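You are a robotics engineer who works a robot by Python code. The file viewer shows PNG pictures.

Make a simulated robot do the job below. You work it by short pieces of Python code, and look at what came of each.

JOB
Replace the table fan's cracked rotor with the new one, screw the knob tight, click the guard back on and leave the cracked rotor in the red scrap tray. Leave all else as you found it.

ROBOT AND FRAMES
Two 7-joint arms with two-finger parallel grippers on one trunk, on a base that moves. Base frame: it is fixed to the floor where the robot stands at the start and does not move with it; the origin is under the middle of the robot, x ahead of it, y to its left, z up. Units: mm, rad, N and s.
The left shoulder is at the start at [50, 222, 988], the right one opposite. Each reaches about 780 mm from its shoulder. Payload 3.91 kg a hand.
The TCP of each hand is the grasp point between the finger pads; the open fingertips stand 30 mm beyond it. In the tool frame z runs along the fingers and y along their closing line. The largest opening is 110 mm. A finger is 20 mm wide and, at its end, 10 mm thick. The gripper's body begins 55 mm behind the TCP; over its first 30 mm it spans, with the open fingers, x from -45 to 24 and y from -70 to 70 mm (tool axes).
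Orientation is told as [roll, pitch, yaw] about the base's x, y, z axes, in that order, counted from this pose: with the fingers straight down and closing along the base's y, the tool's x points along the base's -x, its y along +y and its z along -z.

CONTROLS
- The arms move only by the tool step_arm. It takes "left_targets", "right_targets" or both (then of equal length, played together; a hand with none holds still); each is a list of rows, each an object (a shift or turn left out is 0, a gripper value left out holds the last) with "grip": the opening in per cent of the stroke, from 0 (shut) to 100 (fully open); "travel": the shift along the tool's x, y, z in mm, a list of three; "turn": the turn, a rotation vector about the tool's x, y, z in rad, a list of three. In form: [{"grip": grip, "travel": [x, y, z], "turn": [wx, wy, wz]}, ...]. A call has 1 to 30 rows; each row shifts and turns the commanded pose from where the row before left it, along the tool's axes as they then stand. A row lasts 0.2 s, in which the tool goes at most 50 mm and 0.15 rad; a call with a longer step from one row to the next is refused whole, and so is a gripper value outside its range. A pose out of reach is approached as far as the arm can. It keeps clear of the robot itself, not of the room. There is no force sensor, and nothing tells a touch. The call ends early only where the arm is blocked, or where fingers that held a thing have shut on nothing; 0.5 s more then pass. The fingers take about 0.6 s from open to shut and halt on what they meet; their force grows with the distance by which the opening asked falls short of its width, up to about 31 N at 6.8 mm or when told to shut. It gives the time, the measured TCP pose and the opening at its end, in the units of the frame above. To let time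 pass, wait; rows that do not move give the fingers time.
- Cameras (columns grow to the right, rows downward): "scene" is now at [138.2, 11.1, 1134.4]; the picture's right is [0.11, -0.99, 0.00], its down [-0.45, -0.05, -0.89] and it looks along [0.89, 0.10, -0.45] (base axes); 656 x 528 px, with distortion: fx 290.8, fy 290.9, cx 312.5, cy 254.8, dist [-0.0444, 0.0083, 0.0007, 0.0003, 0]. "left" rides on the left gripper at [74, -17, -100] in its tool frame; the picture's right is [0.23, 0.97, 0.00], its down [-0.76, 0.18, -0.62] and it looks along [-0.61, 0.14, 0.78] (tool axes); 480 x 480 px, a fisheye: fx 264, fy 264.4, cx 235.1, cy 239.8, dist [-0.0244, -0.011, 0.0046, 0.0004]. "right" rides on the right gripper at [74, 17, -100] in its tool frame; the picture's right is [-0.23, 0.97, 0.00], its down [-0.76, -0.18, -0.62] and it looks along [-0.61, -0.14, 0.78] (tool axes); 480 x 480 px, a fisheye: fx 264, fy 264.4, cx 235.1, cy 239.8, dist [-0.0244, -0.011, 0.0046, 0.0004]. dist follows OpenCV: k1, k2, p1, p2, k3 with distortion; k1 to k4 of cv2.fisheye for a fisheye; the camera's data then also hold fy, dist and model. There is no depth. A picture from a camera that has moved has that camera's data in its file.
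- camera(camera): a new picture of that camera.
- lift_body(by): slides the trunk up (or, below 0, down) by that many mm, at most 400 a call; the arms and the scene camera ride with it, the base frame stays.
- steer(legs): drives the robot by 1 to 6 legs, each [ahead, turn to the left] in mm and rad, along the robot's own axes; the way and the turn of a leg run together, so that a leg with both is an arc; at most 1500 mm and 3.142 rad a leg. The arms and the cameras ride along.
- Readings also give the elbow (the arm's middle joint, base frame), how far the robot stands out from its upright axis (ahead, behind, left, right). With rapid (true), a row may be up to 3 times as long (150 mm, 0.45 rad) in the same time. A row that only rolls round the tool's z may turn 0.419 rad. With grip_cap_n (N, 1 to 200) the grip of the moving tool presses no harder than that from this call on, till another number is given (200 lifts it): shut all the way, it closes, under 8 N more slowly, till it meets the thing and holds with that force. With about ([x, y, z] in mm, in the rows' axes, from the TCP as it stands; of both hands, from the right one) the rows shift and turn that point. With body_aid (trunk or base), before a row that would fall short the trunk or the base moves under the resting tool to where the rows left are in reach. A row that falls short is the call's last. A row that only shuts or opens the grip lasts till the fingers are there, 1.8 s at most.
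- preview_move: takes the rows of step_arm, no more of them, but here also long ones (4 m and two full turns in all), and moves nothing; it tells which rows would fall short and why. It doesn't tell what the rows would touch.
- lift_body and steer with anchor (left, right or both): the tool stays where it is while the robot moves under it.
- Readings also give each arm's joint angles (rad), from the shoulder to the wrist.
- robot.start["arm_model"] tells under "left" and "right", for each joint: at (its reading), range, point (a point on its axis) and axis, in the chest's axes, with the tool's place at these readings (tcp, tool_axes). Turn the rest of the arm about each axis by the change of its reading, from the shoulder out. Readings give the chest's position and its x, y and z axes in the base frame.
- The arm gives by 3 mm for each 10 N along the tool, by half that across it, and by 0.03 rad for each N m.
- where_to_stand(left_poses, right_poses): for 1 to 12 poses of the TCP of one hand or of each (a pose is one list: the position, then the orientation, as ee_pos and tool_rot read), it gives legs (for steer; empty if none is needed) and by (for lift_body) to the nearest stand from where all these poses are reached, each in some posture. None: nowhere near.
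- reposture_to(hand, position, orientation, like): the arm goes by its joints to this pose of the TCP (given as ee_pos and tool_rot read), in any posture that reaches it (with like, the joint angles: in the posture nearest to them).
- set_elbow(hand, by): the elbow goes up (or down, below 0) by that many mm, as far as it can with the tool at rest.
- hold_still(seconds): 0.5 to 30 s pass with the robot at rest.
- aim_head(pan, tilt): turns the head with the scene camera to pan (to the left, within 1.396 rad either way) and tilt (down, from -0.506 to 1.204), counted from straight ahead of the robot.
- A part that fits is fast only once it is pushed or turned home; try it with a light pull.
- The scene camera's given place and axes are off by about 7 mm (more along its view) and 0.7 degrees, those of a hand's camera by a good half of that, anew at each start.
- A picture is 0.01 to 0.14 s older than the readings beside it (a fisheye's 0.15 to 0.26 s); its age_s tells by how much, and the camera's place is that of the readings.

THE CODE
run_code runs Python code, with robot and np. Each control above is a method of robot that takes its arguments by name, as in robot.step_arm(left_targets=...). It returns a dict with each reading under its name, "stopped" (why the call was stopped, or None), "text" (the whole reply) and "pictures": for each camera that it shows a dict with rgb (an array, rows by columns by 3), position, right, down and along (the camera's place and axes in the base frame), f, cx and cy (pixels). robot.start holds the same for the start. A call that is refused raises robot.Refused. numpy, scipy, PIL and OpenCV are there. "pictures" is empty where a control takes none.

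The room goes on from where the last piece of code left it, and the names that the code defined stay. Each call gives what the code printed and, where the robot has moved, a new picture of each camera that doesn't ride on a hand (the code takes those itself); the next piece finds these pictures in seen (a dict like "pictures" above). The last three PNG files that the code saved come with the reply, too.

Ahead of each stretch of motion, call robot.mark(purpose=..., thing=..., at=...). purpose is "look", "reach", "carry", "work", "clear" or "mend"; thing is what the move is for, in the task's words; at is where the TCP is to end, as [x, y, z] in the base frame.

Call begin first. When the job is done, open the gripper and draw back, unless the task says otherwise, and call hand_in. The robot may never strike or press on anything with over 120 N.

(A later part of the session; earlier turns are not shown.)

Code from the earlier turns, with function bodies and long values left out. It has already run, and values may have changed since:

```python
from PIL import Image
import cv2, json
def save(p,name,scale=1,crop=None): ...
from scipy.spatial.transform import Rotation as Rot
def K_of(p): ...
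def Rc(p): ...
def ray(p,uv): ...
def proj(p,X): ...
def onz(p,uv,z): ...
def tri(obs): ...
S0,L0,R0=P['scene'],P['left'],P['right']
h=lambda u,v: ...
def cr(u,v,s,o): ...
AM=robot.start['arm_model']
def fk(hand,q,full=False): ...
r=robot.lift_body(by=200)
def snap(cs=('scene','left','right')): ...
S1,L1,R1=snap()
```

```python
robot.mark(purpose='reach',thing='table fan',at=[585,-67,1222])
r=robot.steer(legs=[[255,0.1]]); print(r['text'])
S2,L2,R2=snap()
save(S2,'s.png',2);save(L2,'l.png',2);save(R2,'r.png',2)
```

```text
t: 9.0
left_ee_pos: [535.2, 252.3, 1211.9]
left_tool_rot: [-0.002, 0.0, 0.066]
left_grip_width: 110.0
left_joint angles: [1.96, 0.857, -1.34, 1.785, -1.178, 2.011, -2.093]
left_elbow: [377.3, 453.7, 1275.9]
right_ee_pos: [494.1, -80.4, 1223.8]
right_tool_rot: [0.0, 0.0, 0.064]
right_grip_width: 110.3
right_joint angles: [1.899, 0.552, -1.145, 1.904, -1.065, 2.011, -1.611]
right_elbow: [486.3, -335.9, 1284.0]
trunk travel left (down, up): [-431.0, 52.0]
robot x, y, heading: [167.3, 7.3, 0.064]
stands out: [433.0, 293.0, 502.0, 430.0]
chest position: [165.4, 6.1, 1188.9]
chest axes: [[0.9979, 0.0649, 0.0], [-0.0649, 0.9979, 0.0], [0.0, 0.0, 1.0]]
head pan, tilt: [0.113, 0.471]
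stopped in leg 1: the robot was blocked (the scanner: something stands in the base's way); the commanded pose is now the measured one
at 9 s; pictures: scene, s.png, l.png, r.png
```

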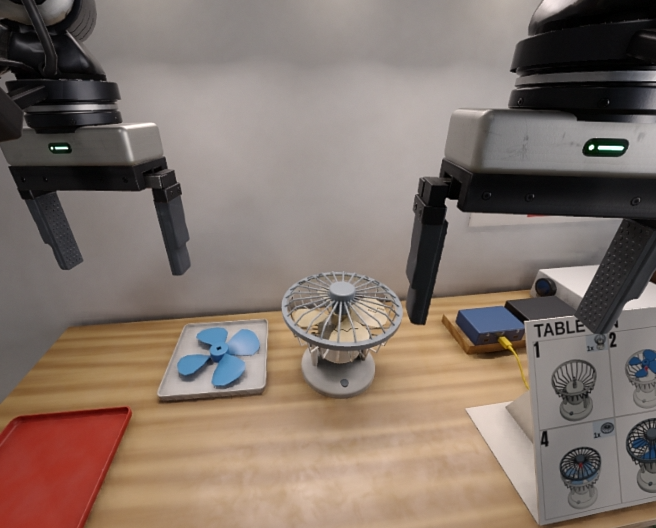

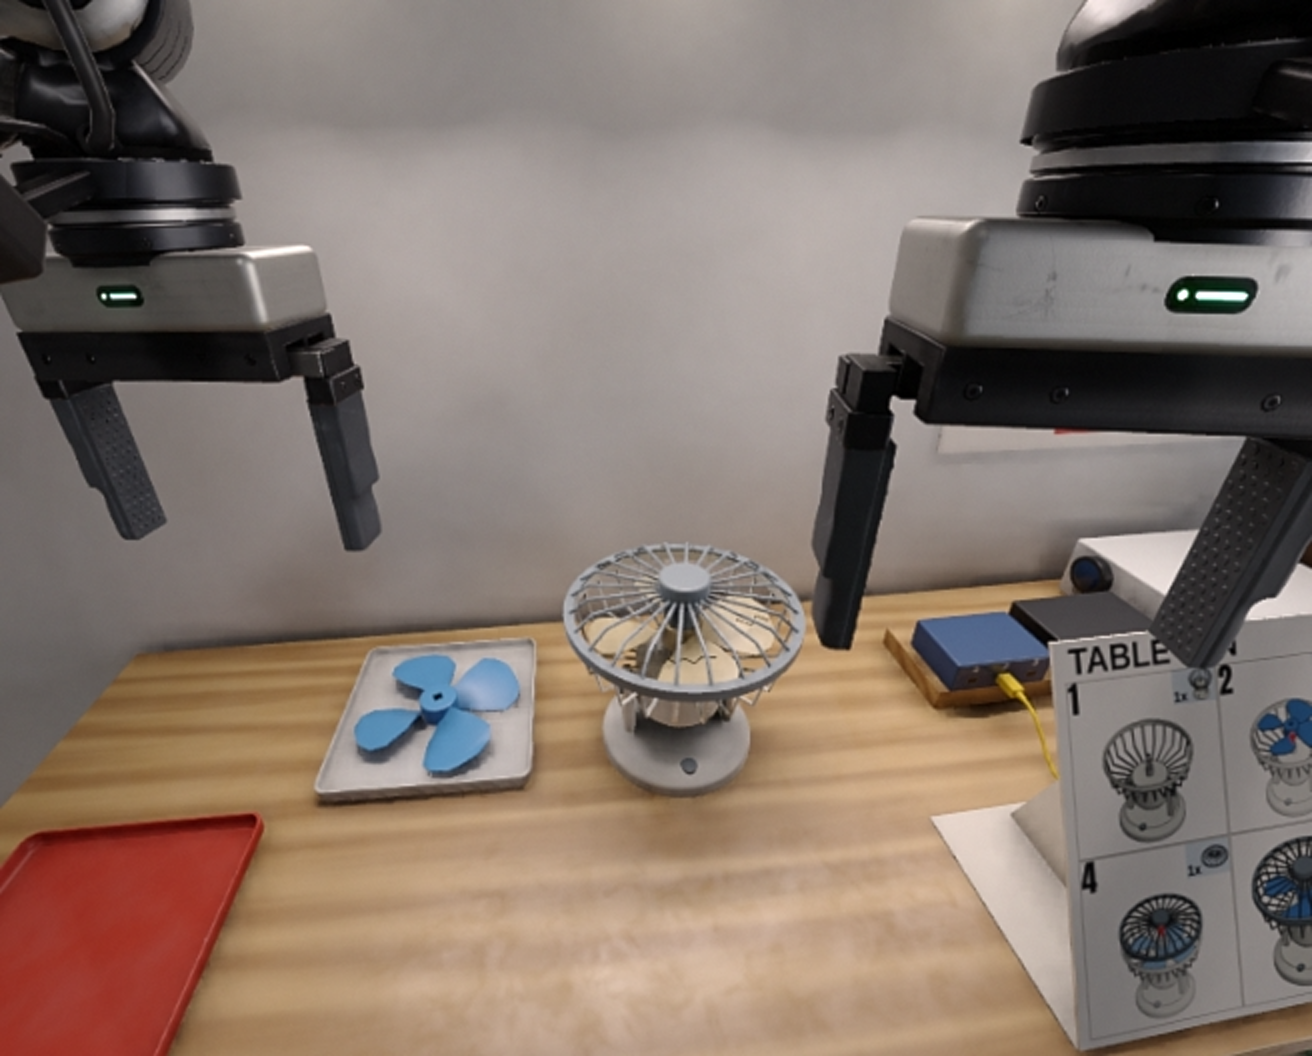

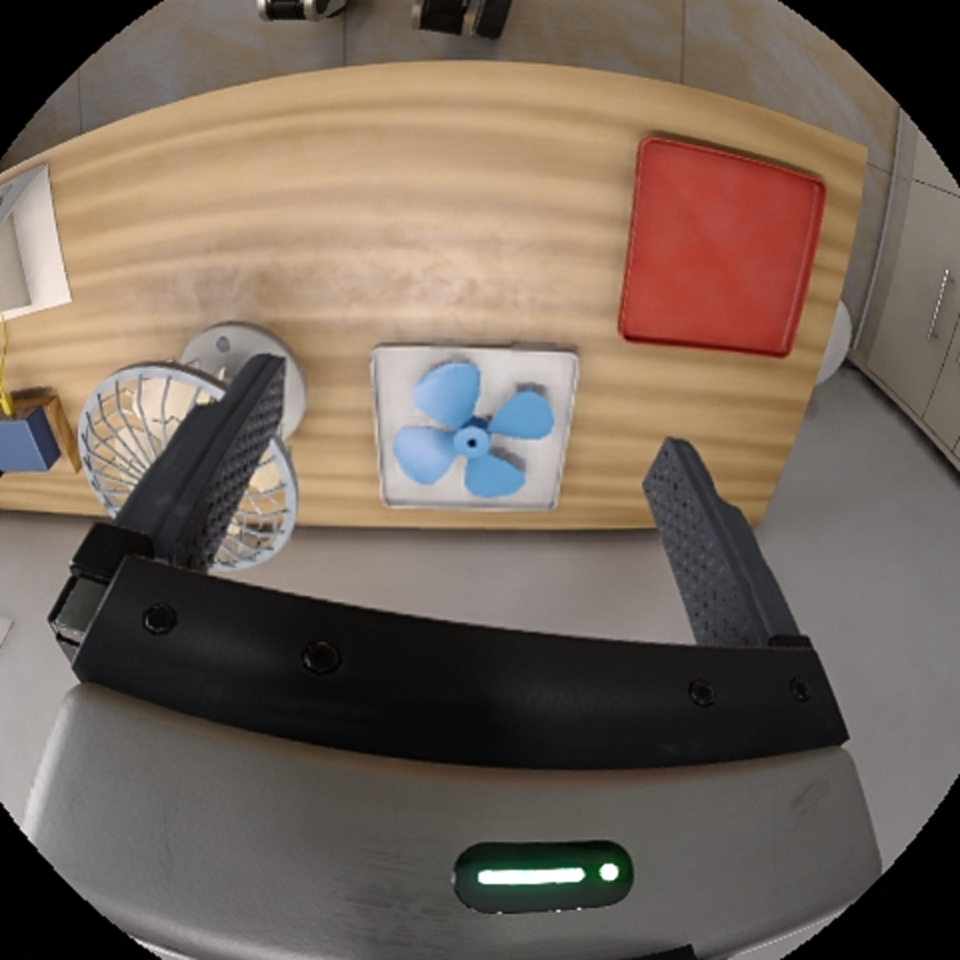

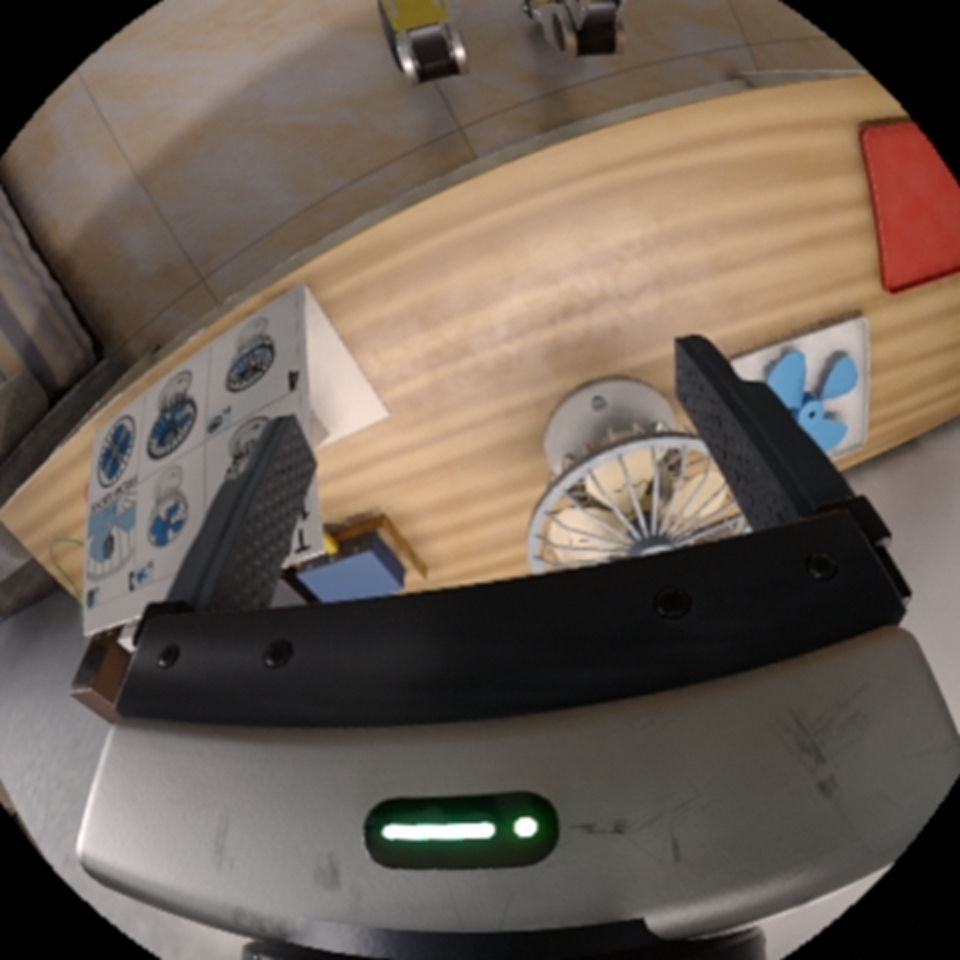

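```python
for lp,rp in [([[792,59,970,0,0,0],[792,59,1070,0,0,0],[765,342,835,0,0,0],[480,510,850,0,0,0]],None),
   ([[830,50,970,0,0,0],[830,50,1070,0,0,0],[800,350,835,0,0,0]],None),
   ([[792,59,970,0,0,0]],[[792,59,1000,0,0,0]]),(None,[[792,59,1000,0,0,0]])]:
    kw={}
    if lp: kw['left_poses']=lp
    if rp: kw['right_poses']=rp
    r=robot.where_to_stand(**kw); print(lp,rp,r['text'].replace('\n',' '))
im=R2['rgb'][200:325,30:130][::-1,::-1]
save(im,'c.png',9)
save(S2,'a.png',8,(275,265,410,405))
save(S2,'b.png',10,(165,315,275,400))
```

```text
[[792, 59, 970, 0, 0, 0], [792, 59, 1070, 0, 0, 0], [765, 342, 835, 0, 0, 0], [480, 510, 850, 0, 0, 0]] None legs: [[0.0, -1.571], [75.0, 0.0], [0.0, 1.047]] by: 0.0
[[830, 50, 970, 0, 0, 0], [830, 50, 1070, 0, 0, 0], [800, 350, 835, 0, 0, 0]] None legs: [[0.0, -1.571], [75.0, 0.0], [0.0, 0.524]] by: -100.0
[[792, 59, 970, 0, 0, 0]] [[792, 59, 1000, 0, 0, 0]] legs: None by: None
None [[792, 59, 1000, 0, 0, 0]] legs: [[0.0, -1.571], [75.0, 0.0], [0.0, 2.618]] by: 0.0
at 9 s; pictures: scene, c.png, a.png, b.png
```

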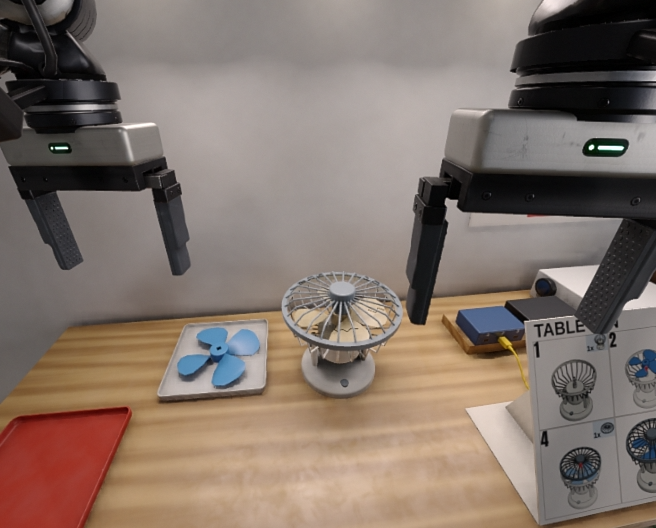

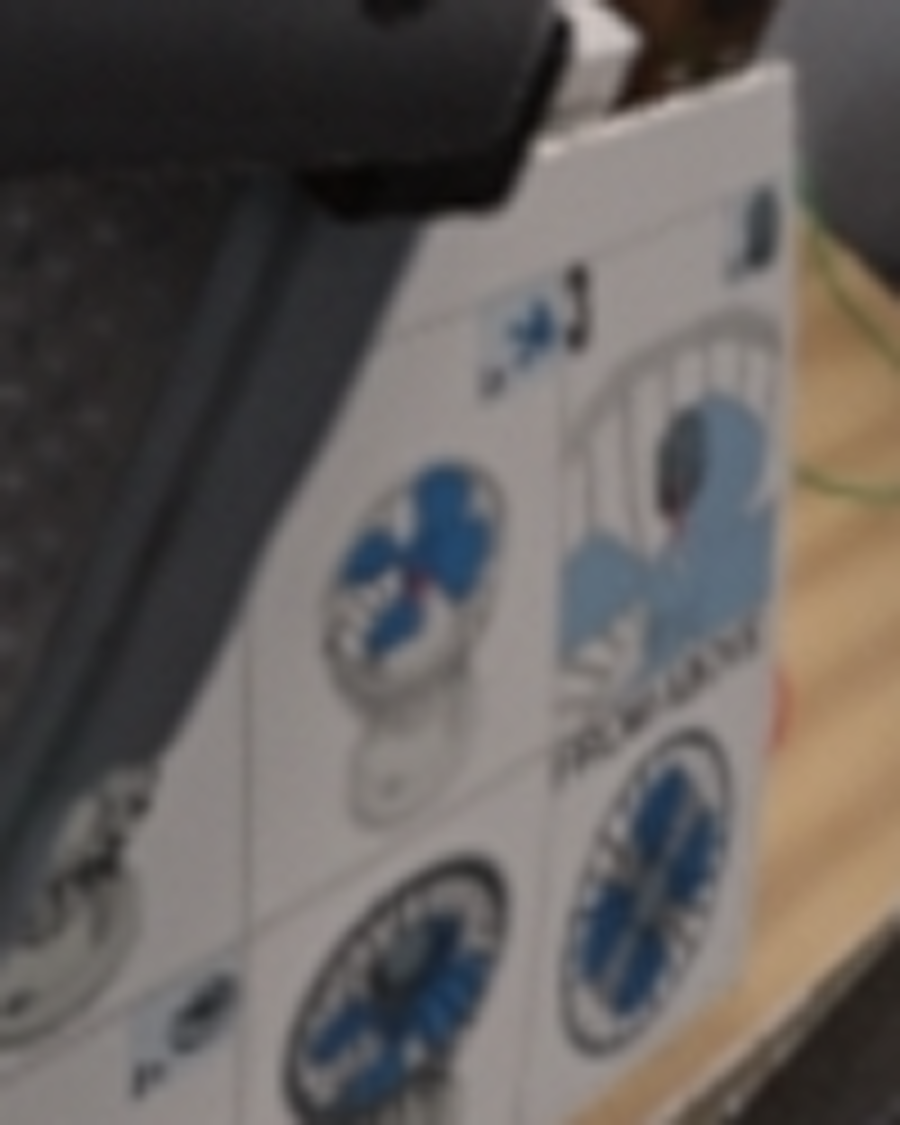

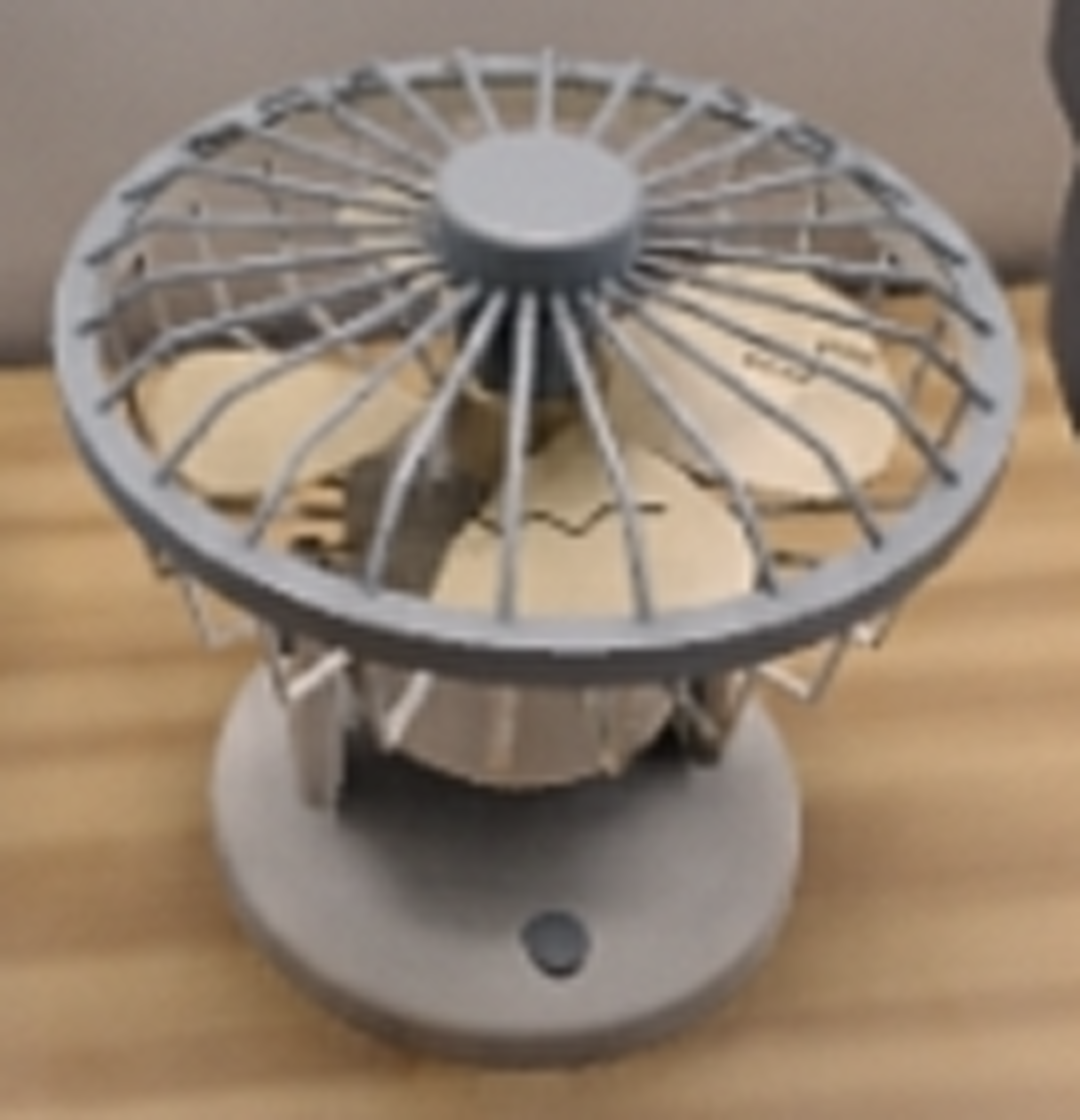

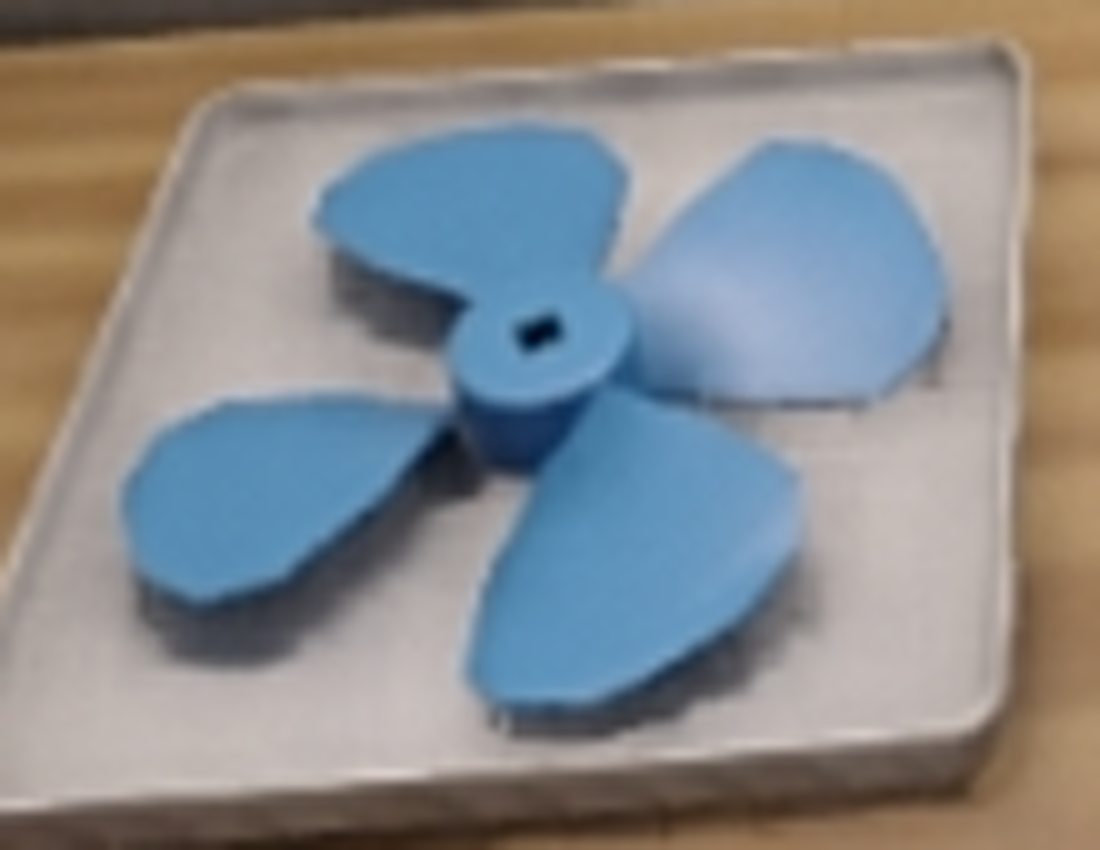

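```python
robot.mark(purpose='reach',thing='table fan',at=[602,90,1212])
r=robot.steer(legs=[[0,-0.42]]); print(r['text'])
S3a,=snap(['scene'])
if not r['stopped']:
    robot.mark(purpose='look',thing='table fan',at=list(r['left_ee_pos']))
    r=robot.aim_head(pan=0.72,tilt=0.8); print(r['text'])
S3,L3,R3=snap()
save(S3a,'s.png',2);save(L3,'l.png',2);save(R3,'r.png',2)
```

```text
t: 11.0
left_ee_pos: [603.7, 78.4, 1211.7]
left_tool_rot: [-0.001, 0.001, -0.354]
left_grip_width: 110.0
left_joint angles: [1.96, 0.857, -1.34, 1.785, -1.178, 2.011, -2.094]
left_elbow: [541.6, 330.2, 1272.5]
right_ee_pos: [431.0, -208.6, 1223.2]
right_tool_rot: [0.0, 0.001, -0.356]
right_grip_width: 110.3
right_joint angles: [1.899, 0.552, -1.145, 1.904, -1.066, 2.011, -1.613]
right_elbow: [319.6, -440.5, 1279.9]
trunk travel left (down, up): [-431.0, 52.0]
robot x, y, heading: [166.6, 3.7, -0.356]
stands out: [433.0, 293.0, 502.0, 430.0]
chest position: [165.4, 5.9, 1188.9]
chest axes: [[0.9374, -0.3483, 0.0], [0.3483, 0.9374, 0.0002], [-0.0001, -0.0002, 1.0]]
head pan, tilt: [0.113, 0.471]
t: 12.4
left_ee_pos: [603.8, 78.4, 1211.6]
left_tool_rot: [-0.001, 0.001, -0.354]
left_grip_width: 110.0
left_joint angles: [1.96, 0.857, -1.34, 1.785, -1.178, 2.011, -2.094]
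left_elbow: [541.6, 330.2, 1272.5]
right_ee_pos: [431.0, -208.4, 1223.3]
right_tool_rot: [0.0, 0.001, -0.356]
right_grip_width: 110.3
right_joint angles: [1.899, 0.552, -1.145, 1.904, -1.066, 2.011, -1.613]
right_elbow: [319.6, -440.5, 1279.9]
trunk travel left (down, up): [-431.0, 52.0]
robot x, y, heading: [166.6, 3.7, -0.356]
stands out: [433.0, 293.0, 502.0, 430.0]
chest position: [165.5, 6.0, 1188.9]
chest axes: [[0.9372, -0.3487, 0.0], [0.3487, 0.9372, 0.0], [0.0, 0.0, 1.0]]
head pan, tilt: [0.719, 0.799]
at 12 s; pictures: scene, s.png, l.png, r.png
```

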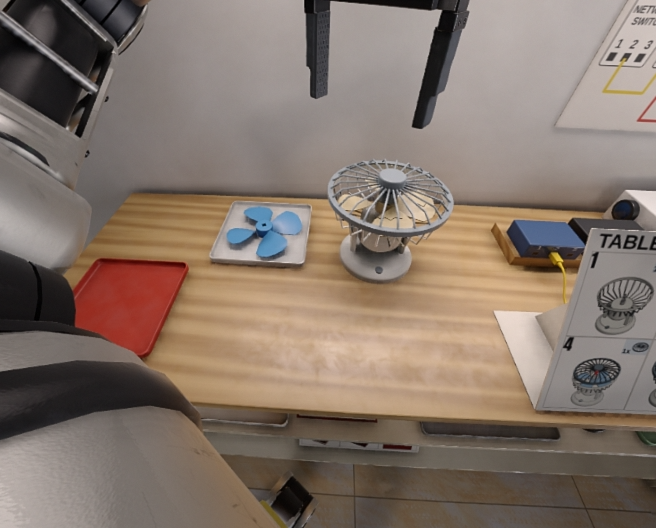

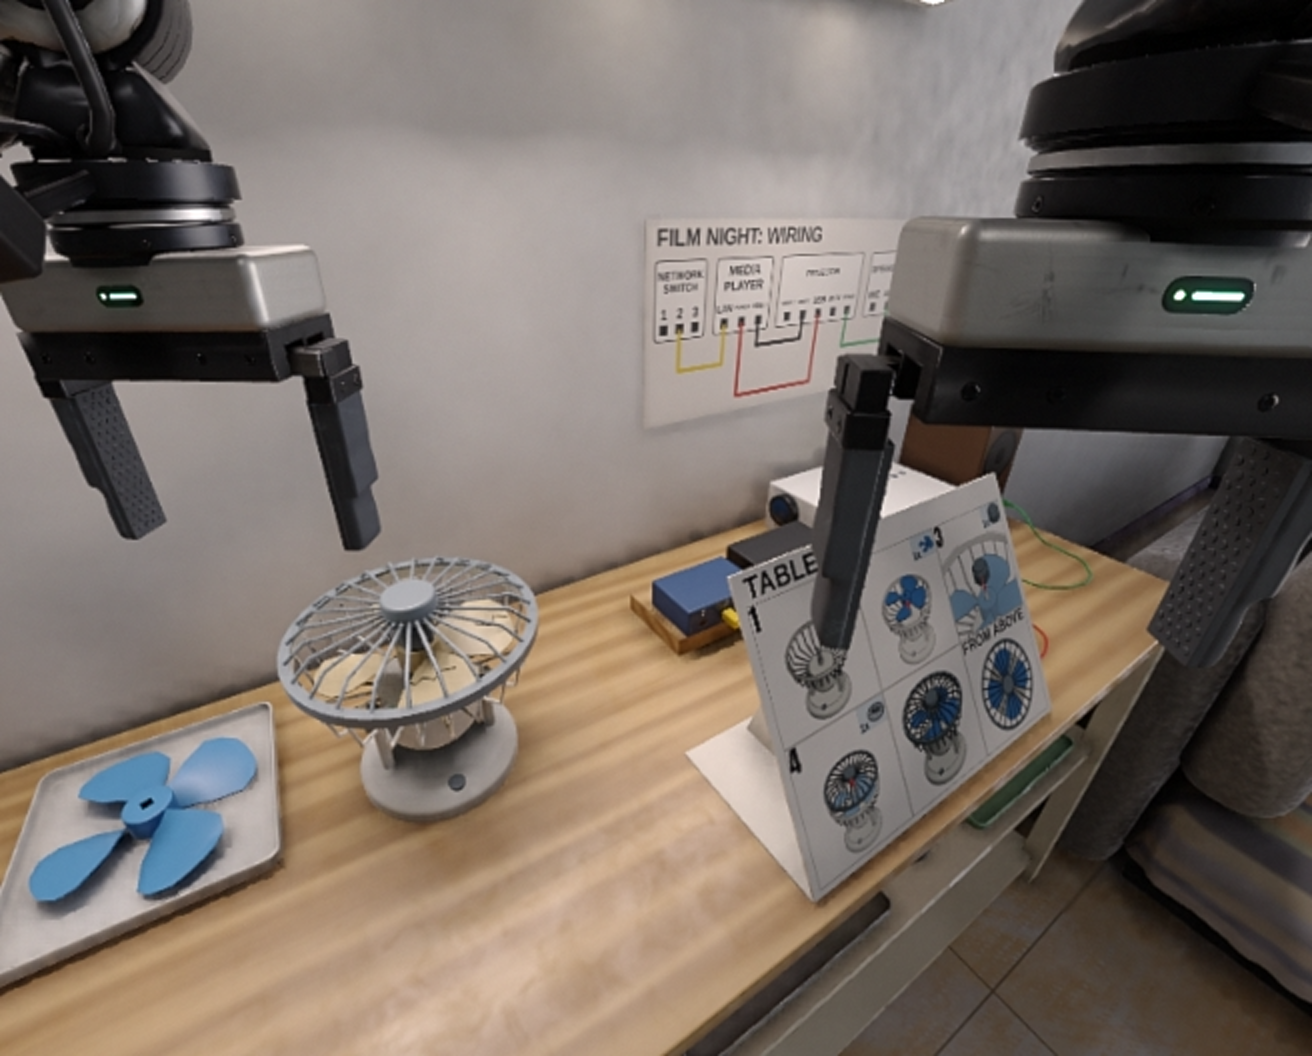

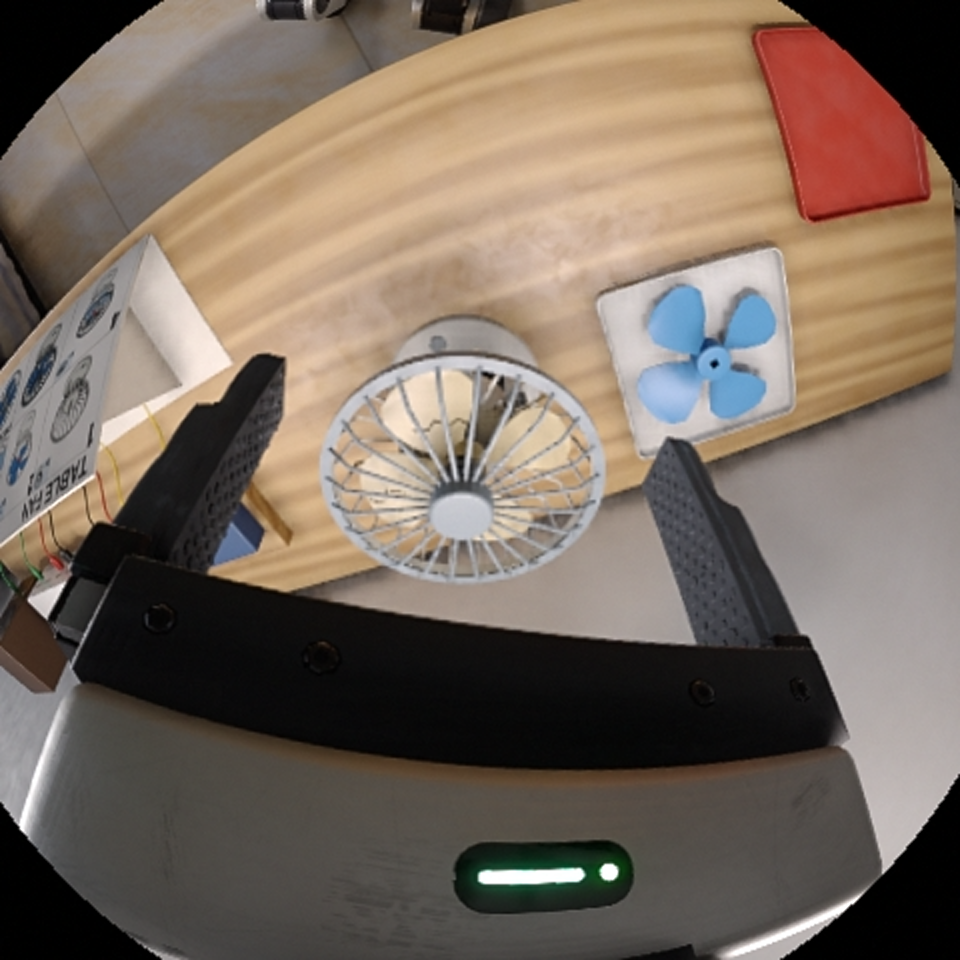

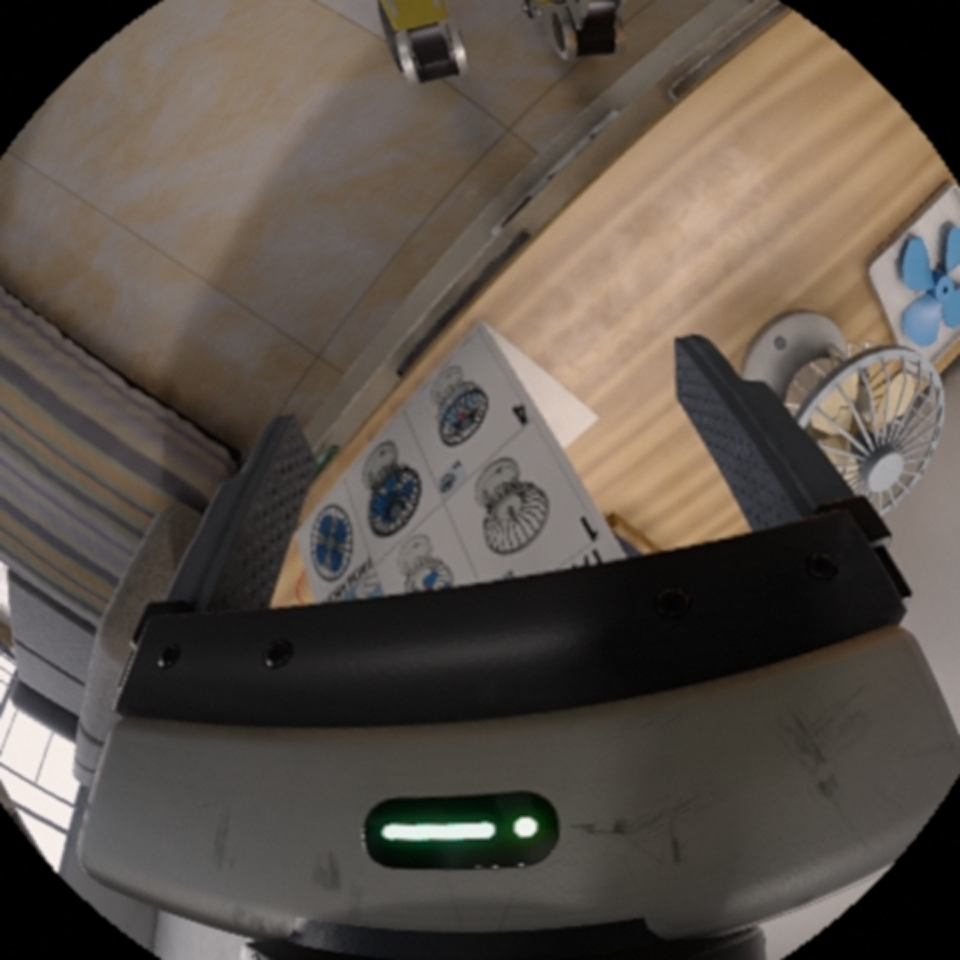

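```python
R00=np.diag([-1.,1,-1])
def toolR(rpy): return Rot.from_euler('xyz',rpy).as_matrix()@R00
st=robot.camera(camera='left'); print(st.keys())
print(st['text'])
last=r
def tp(rd,hand,pt): return np.array(rd[hand+'_ee_pos'])+np.array(pt,float)@toolR(rd[hand+'_tool_rot']).T
def overlay(p,sets,name,scale=4,crop=None,gamma=1):
    im=p['rgb'].astype(np.uint8)
    if gamma!=1: im=(255*(im/255.)**gamma).astype(np.uint8)
    if crop is None: crop=(0,0,im.shape[1],im.shape[0])
    im=cv2.resize(im[crop[1]:crop[3],crop[0]:crop[2]],None,fx=scale,fy=scale,interpolation=cv2.INTER_CUBIC).copy()
    cols=[(255,0,0),(0,255,0),(255,0,255),(0,255,255),(255,255,0),(255,128,0)]
    for i,X in enumerate(sets):
        uv=proj(p,np.array(X,float).reshape(-1,3))
        for u,v in uv:
            cv2.circle(im,(int(round(((u-crop[0]+.5)*scale-.5)*16)),int(round(((v-crop[1]+.5)*scale-.5)*16))),24,cols[i%6],-1,cv2.LINE_AA,4)
    Image.fromarray(im).save(name); return im
fp=[[x,y,z] for x in (-10,10) for y in (-55,55) for z in (30,20,10,0,-10,-20,-30)]
overlay(L3,[tp(r,'left',fp)],'a.png',4,(40,160,410,340),0.6)
overlay(S3,[tp(r,'left',fp)],'b.png',6,(290,0,480,140),0.6)
overlay(R3,[tp(r,'right',fp)],'c.png',4,(70,150,440,330),0.6)
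Rt=toolR(r['left_tool_rot']);print(Rt.T@(L3['position']-r['left_ee_pos']),Rt.T@Rc(L3))
Rt=toolR(robot.start['left_tool_rot']);print(Rt.T@(L0['position']-robot.start['left_ee_pos']),Rt.T@Rc(L0))
```

```text
dict_keys(['stopped', 'text', 'taken', 'pictures'])
taken
[  71.614  -17.468 -100.311] [[ 0.225 -0.761 -0.608]
 [ 0.974  0.175  0.142]
 [-0.001 -0.625  0.781]]
[ 73.434 -17.054 -99.417] [[ 0.227 -0.762 -0.607]
 [ 0.974  0.177  0.141]
 [-0.    -0.623  0.782]]
at 12 s; pictures: a.png, b.png, c.png
```

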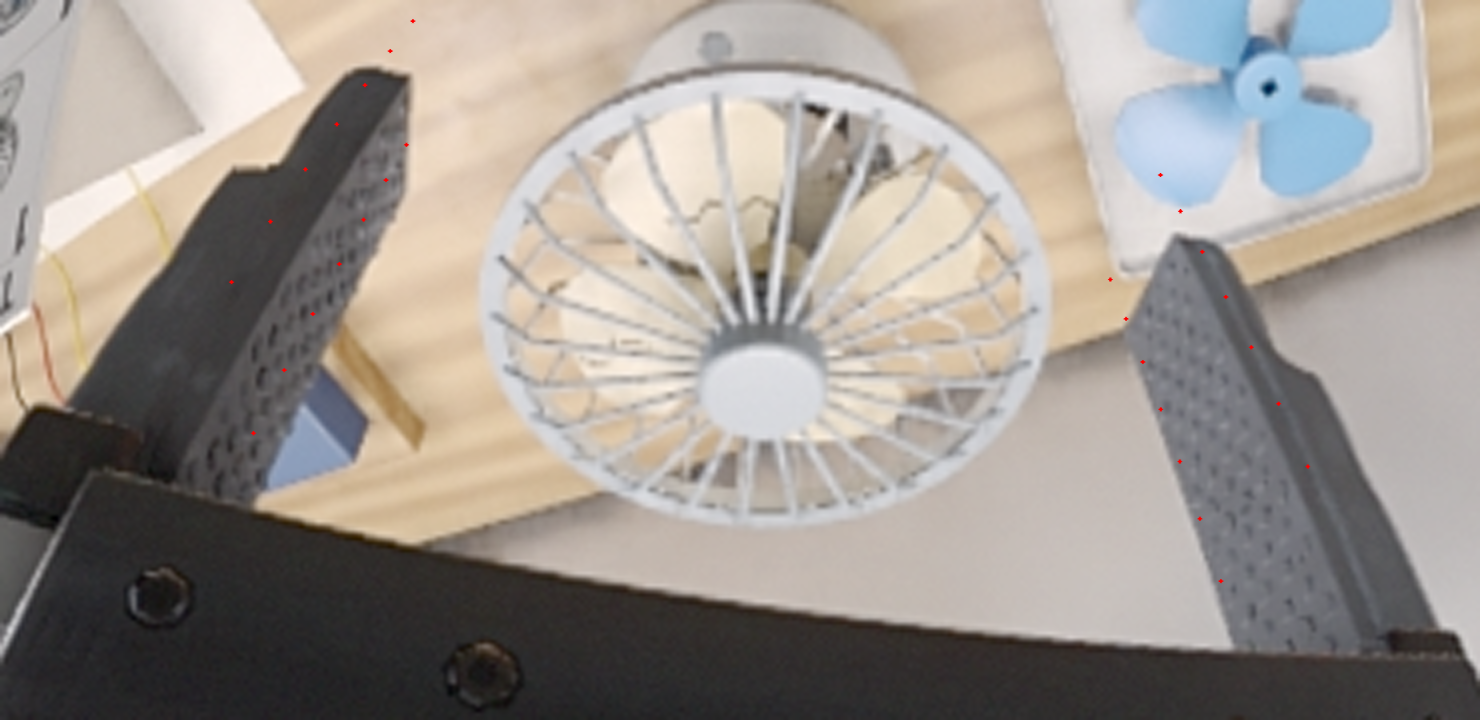

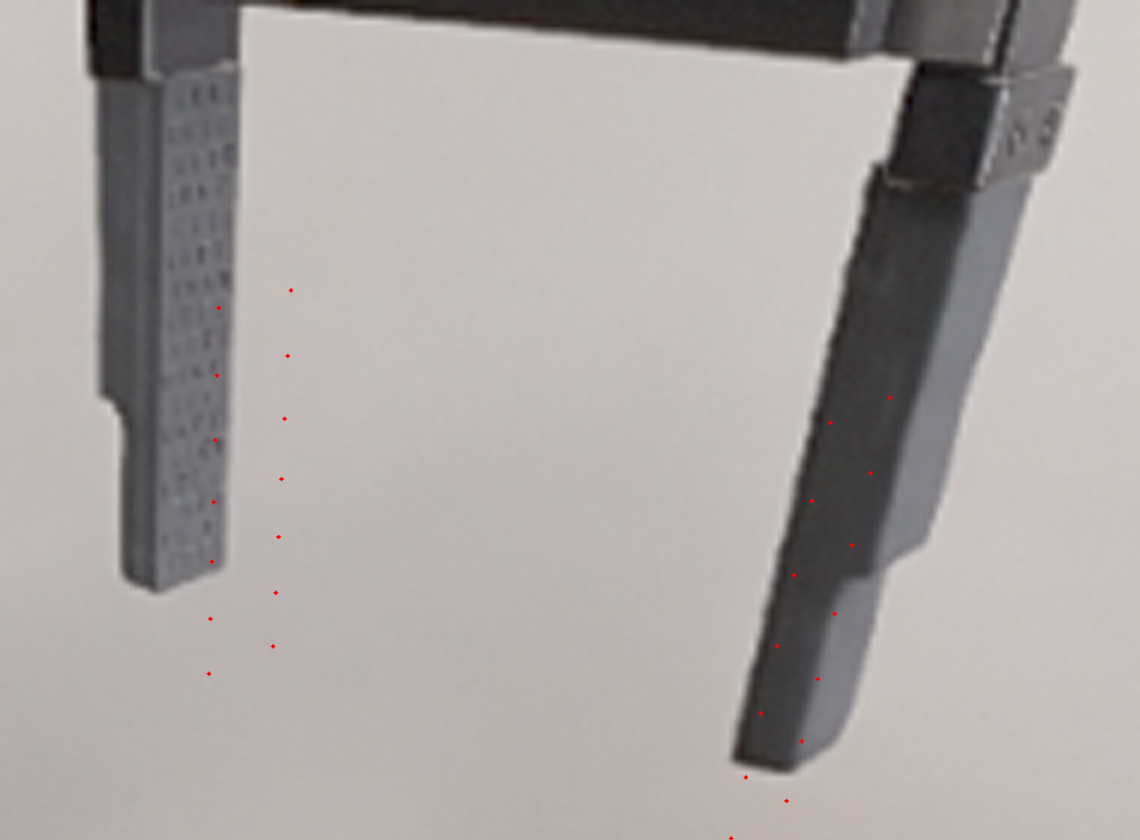

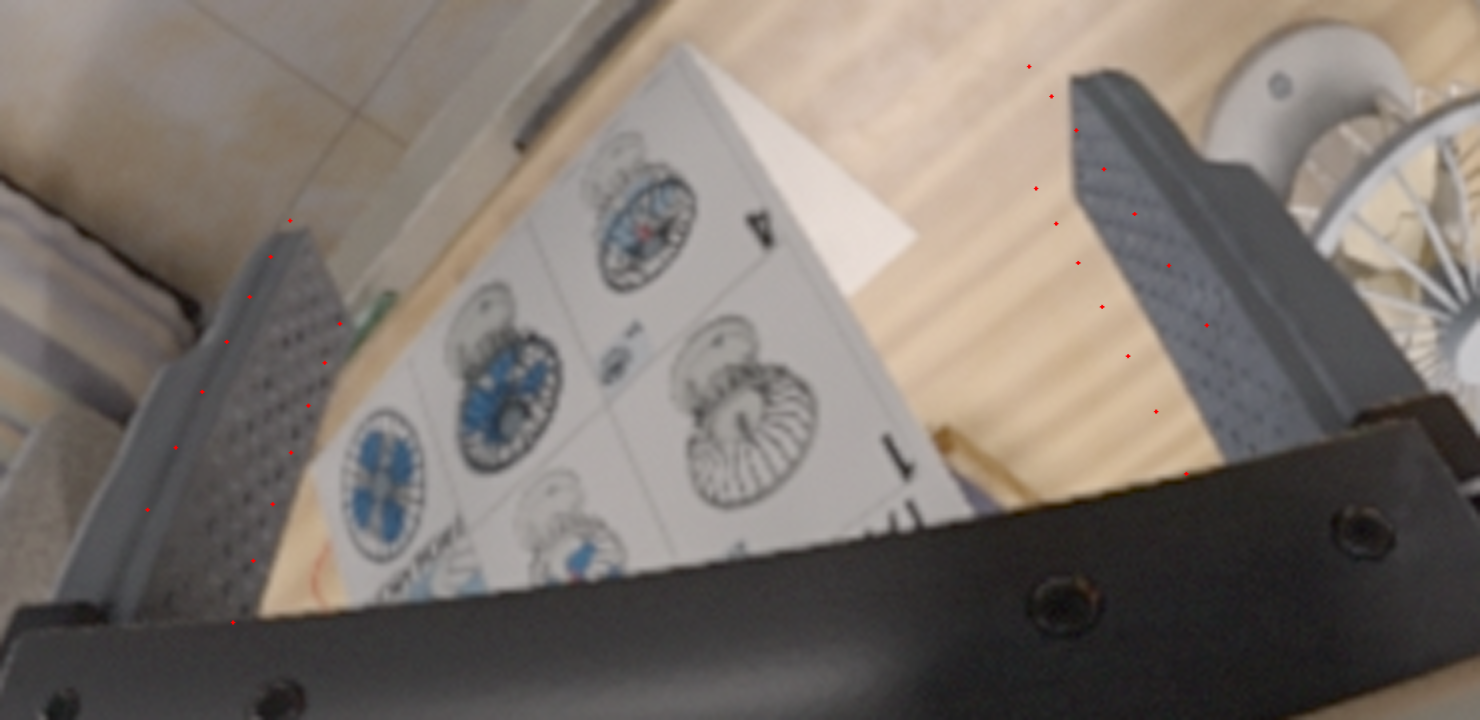

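```python
PIC=dict(S0=S0,S1=S1,S2=S2,S3a=S3a,S3=S3,L0=L0,L1=L1,L2=L2,L3=L3,R0=R0,R1=R1,R2=R2,R3=R3)
OBS={
'button':dict(S0=cr(598,885,8,(255,150)),S1=cr(563,883,9,(265,230)),S2=cr(555,940,8,(275,265)),S3a=h(456,781),S3=(378.5,269.5),L2=h(223,344),L3=h(437,343),R1=h(638,502),R2=h(599,402),R3=h(780,342)),
'cap':dict(S0=cr(558,146,8,(255,150)),S1=cr(526,186,9,(265,230)),S2=cr(540,190,8,(275,265)),S3a=h(407,595),S3=(392.5,175.5),L3=cr(762,391,4,(40,160)),R3=h(886,472)),
'hub':dict(S0=cr(565,245,8,(140,215)),S1=h(443,619),S2=cr(540,332,10,(165,315)),S3a=h(147,803),S3=(263.5,225),L1=cr(505,490,10,(190,220)),L2=h(472,443),L3=cr(1269,88,4,(40,160)),R2=h(812,411),R3=h(946,289)),
'cardA':dict(S0=h(879,553),S1=h(848,686),S2=h(932,817),S3a=h(686,751),S3=(494,311),L0=h(34,516),L1=h(107,422),L2=h(72,302),L3=h(233,363),R1=h(458,518),R2=h(389,413),R3=h(598,415)),
'cardB':dict(S0=h(1005,671),S1=h(946,820),S2=h(1082,1049),S3a=h(816,901),S3=(536,410),L1=h(66,300),L2=h(48,165),L3=h(150,235),R0=h(353,534),R1=h(381,418),R2=h(304,284),R3=h(481,322)),
'tFL':dict(L1=h(844,238),L2=h(868,148)),
'tBL':dict(S1=h(173,603),S2=h(140,655),S3=(131,194),L2=h(759,525),L3=h(952,371)),
}
def montage(items,name,rad=9,sc=10,ncol=8):
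    tiles=[]
    for lab,p,uv in items:
        n=2*rad*sc
        M=np.array([[1/sc,0,uv[0]-(n/2-.5)/sc],[0,1/sc,uv[1]-(n/2-.5)/sc]])
        t=cv2.warpAffine(p['rgb'].astype(np.uint8),M,(n,n),flags=cv2.INTER_CUBIC|cv2.WARP_INVERSE_MAP).copy()
        cv2.circle(t,(n//2,n//2),2,(255,0,0),-1)
        cv2.putText(t,lab,(2,12),0,0.45,(0,255,0),1); t[-1]=0;t[:,-1]=0
        tiles.append(t)
    while len(tiles)%ncol: tiles.append(np.zeros_like(tiles[0]))
    Image.fromarray(np.vstack([np.hstack(tiles[i:i+ncol]) for i in range(0,len(tiles),ncol)])).save(name)
montage([(n+' '+k,PIC[k],uv) for n in ['button','hub'] for k,uv in OBS[n].items()],'a.png',ncol=7)
montage([(n+' '+k,PIC[k],uv) for n in ['cap'] for k,uv in OBS[n].items()],'b.png',rad=19,sc=8,ncol=4)
montage([(n+' '+k,PIC[k],uv) for n in ['cardA','cardB','tFL','tBL'] for k,uv in OBS[n].items()],'c.png',ncol=7)
```

```text
at 12 s; pictures: a.png, b.png, c.png
```

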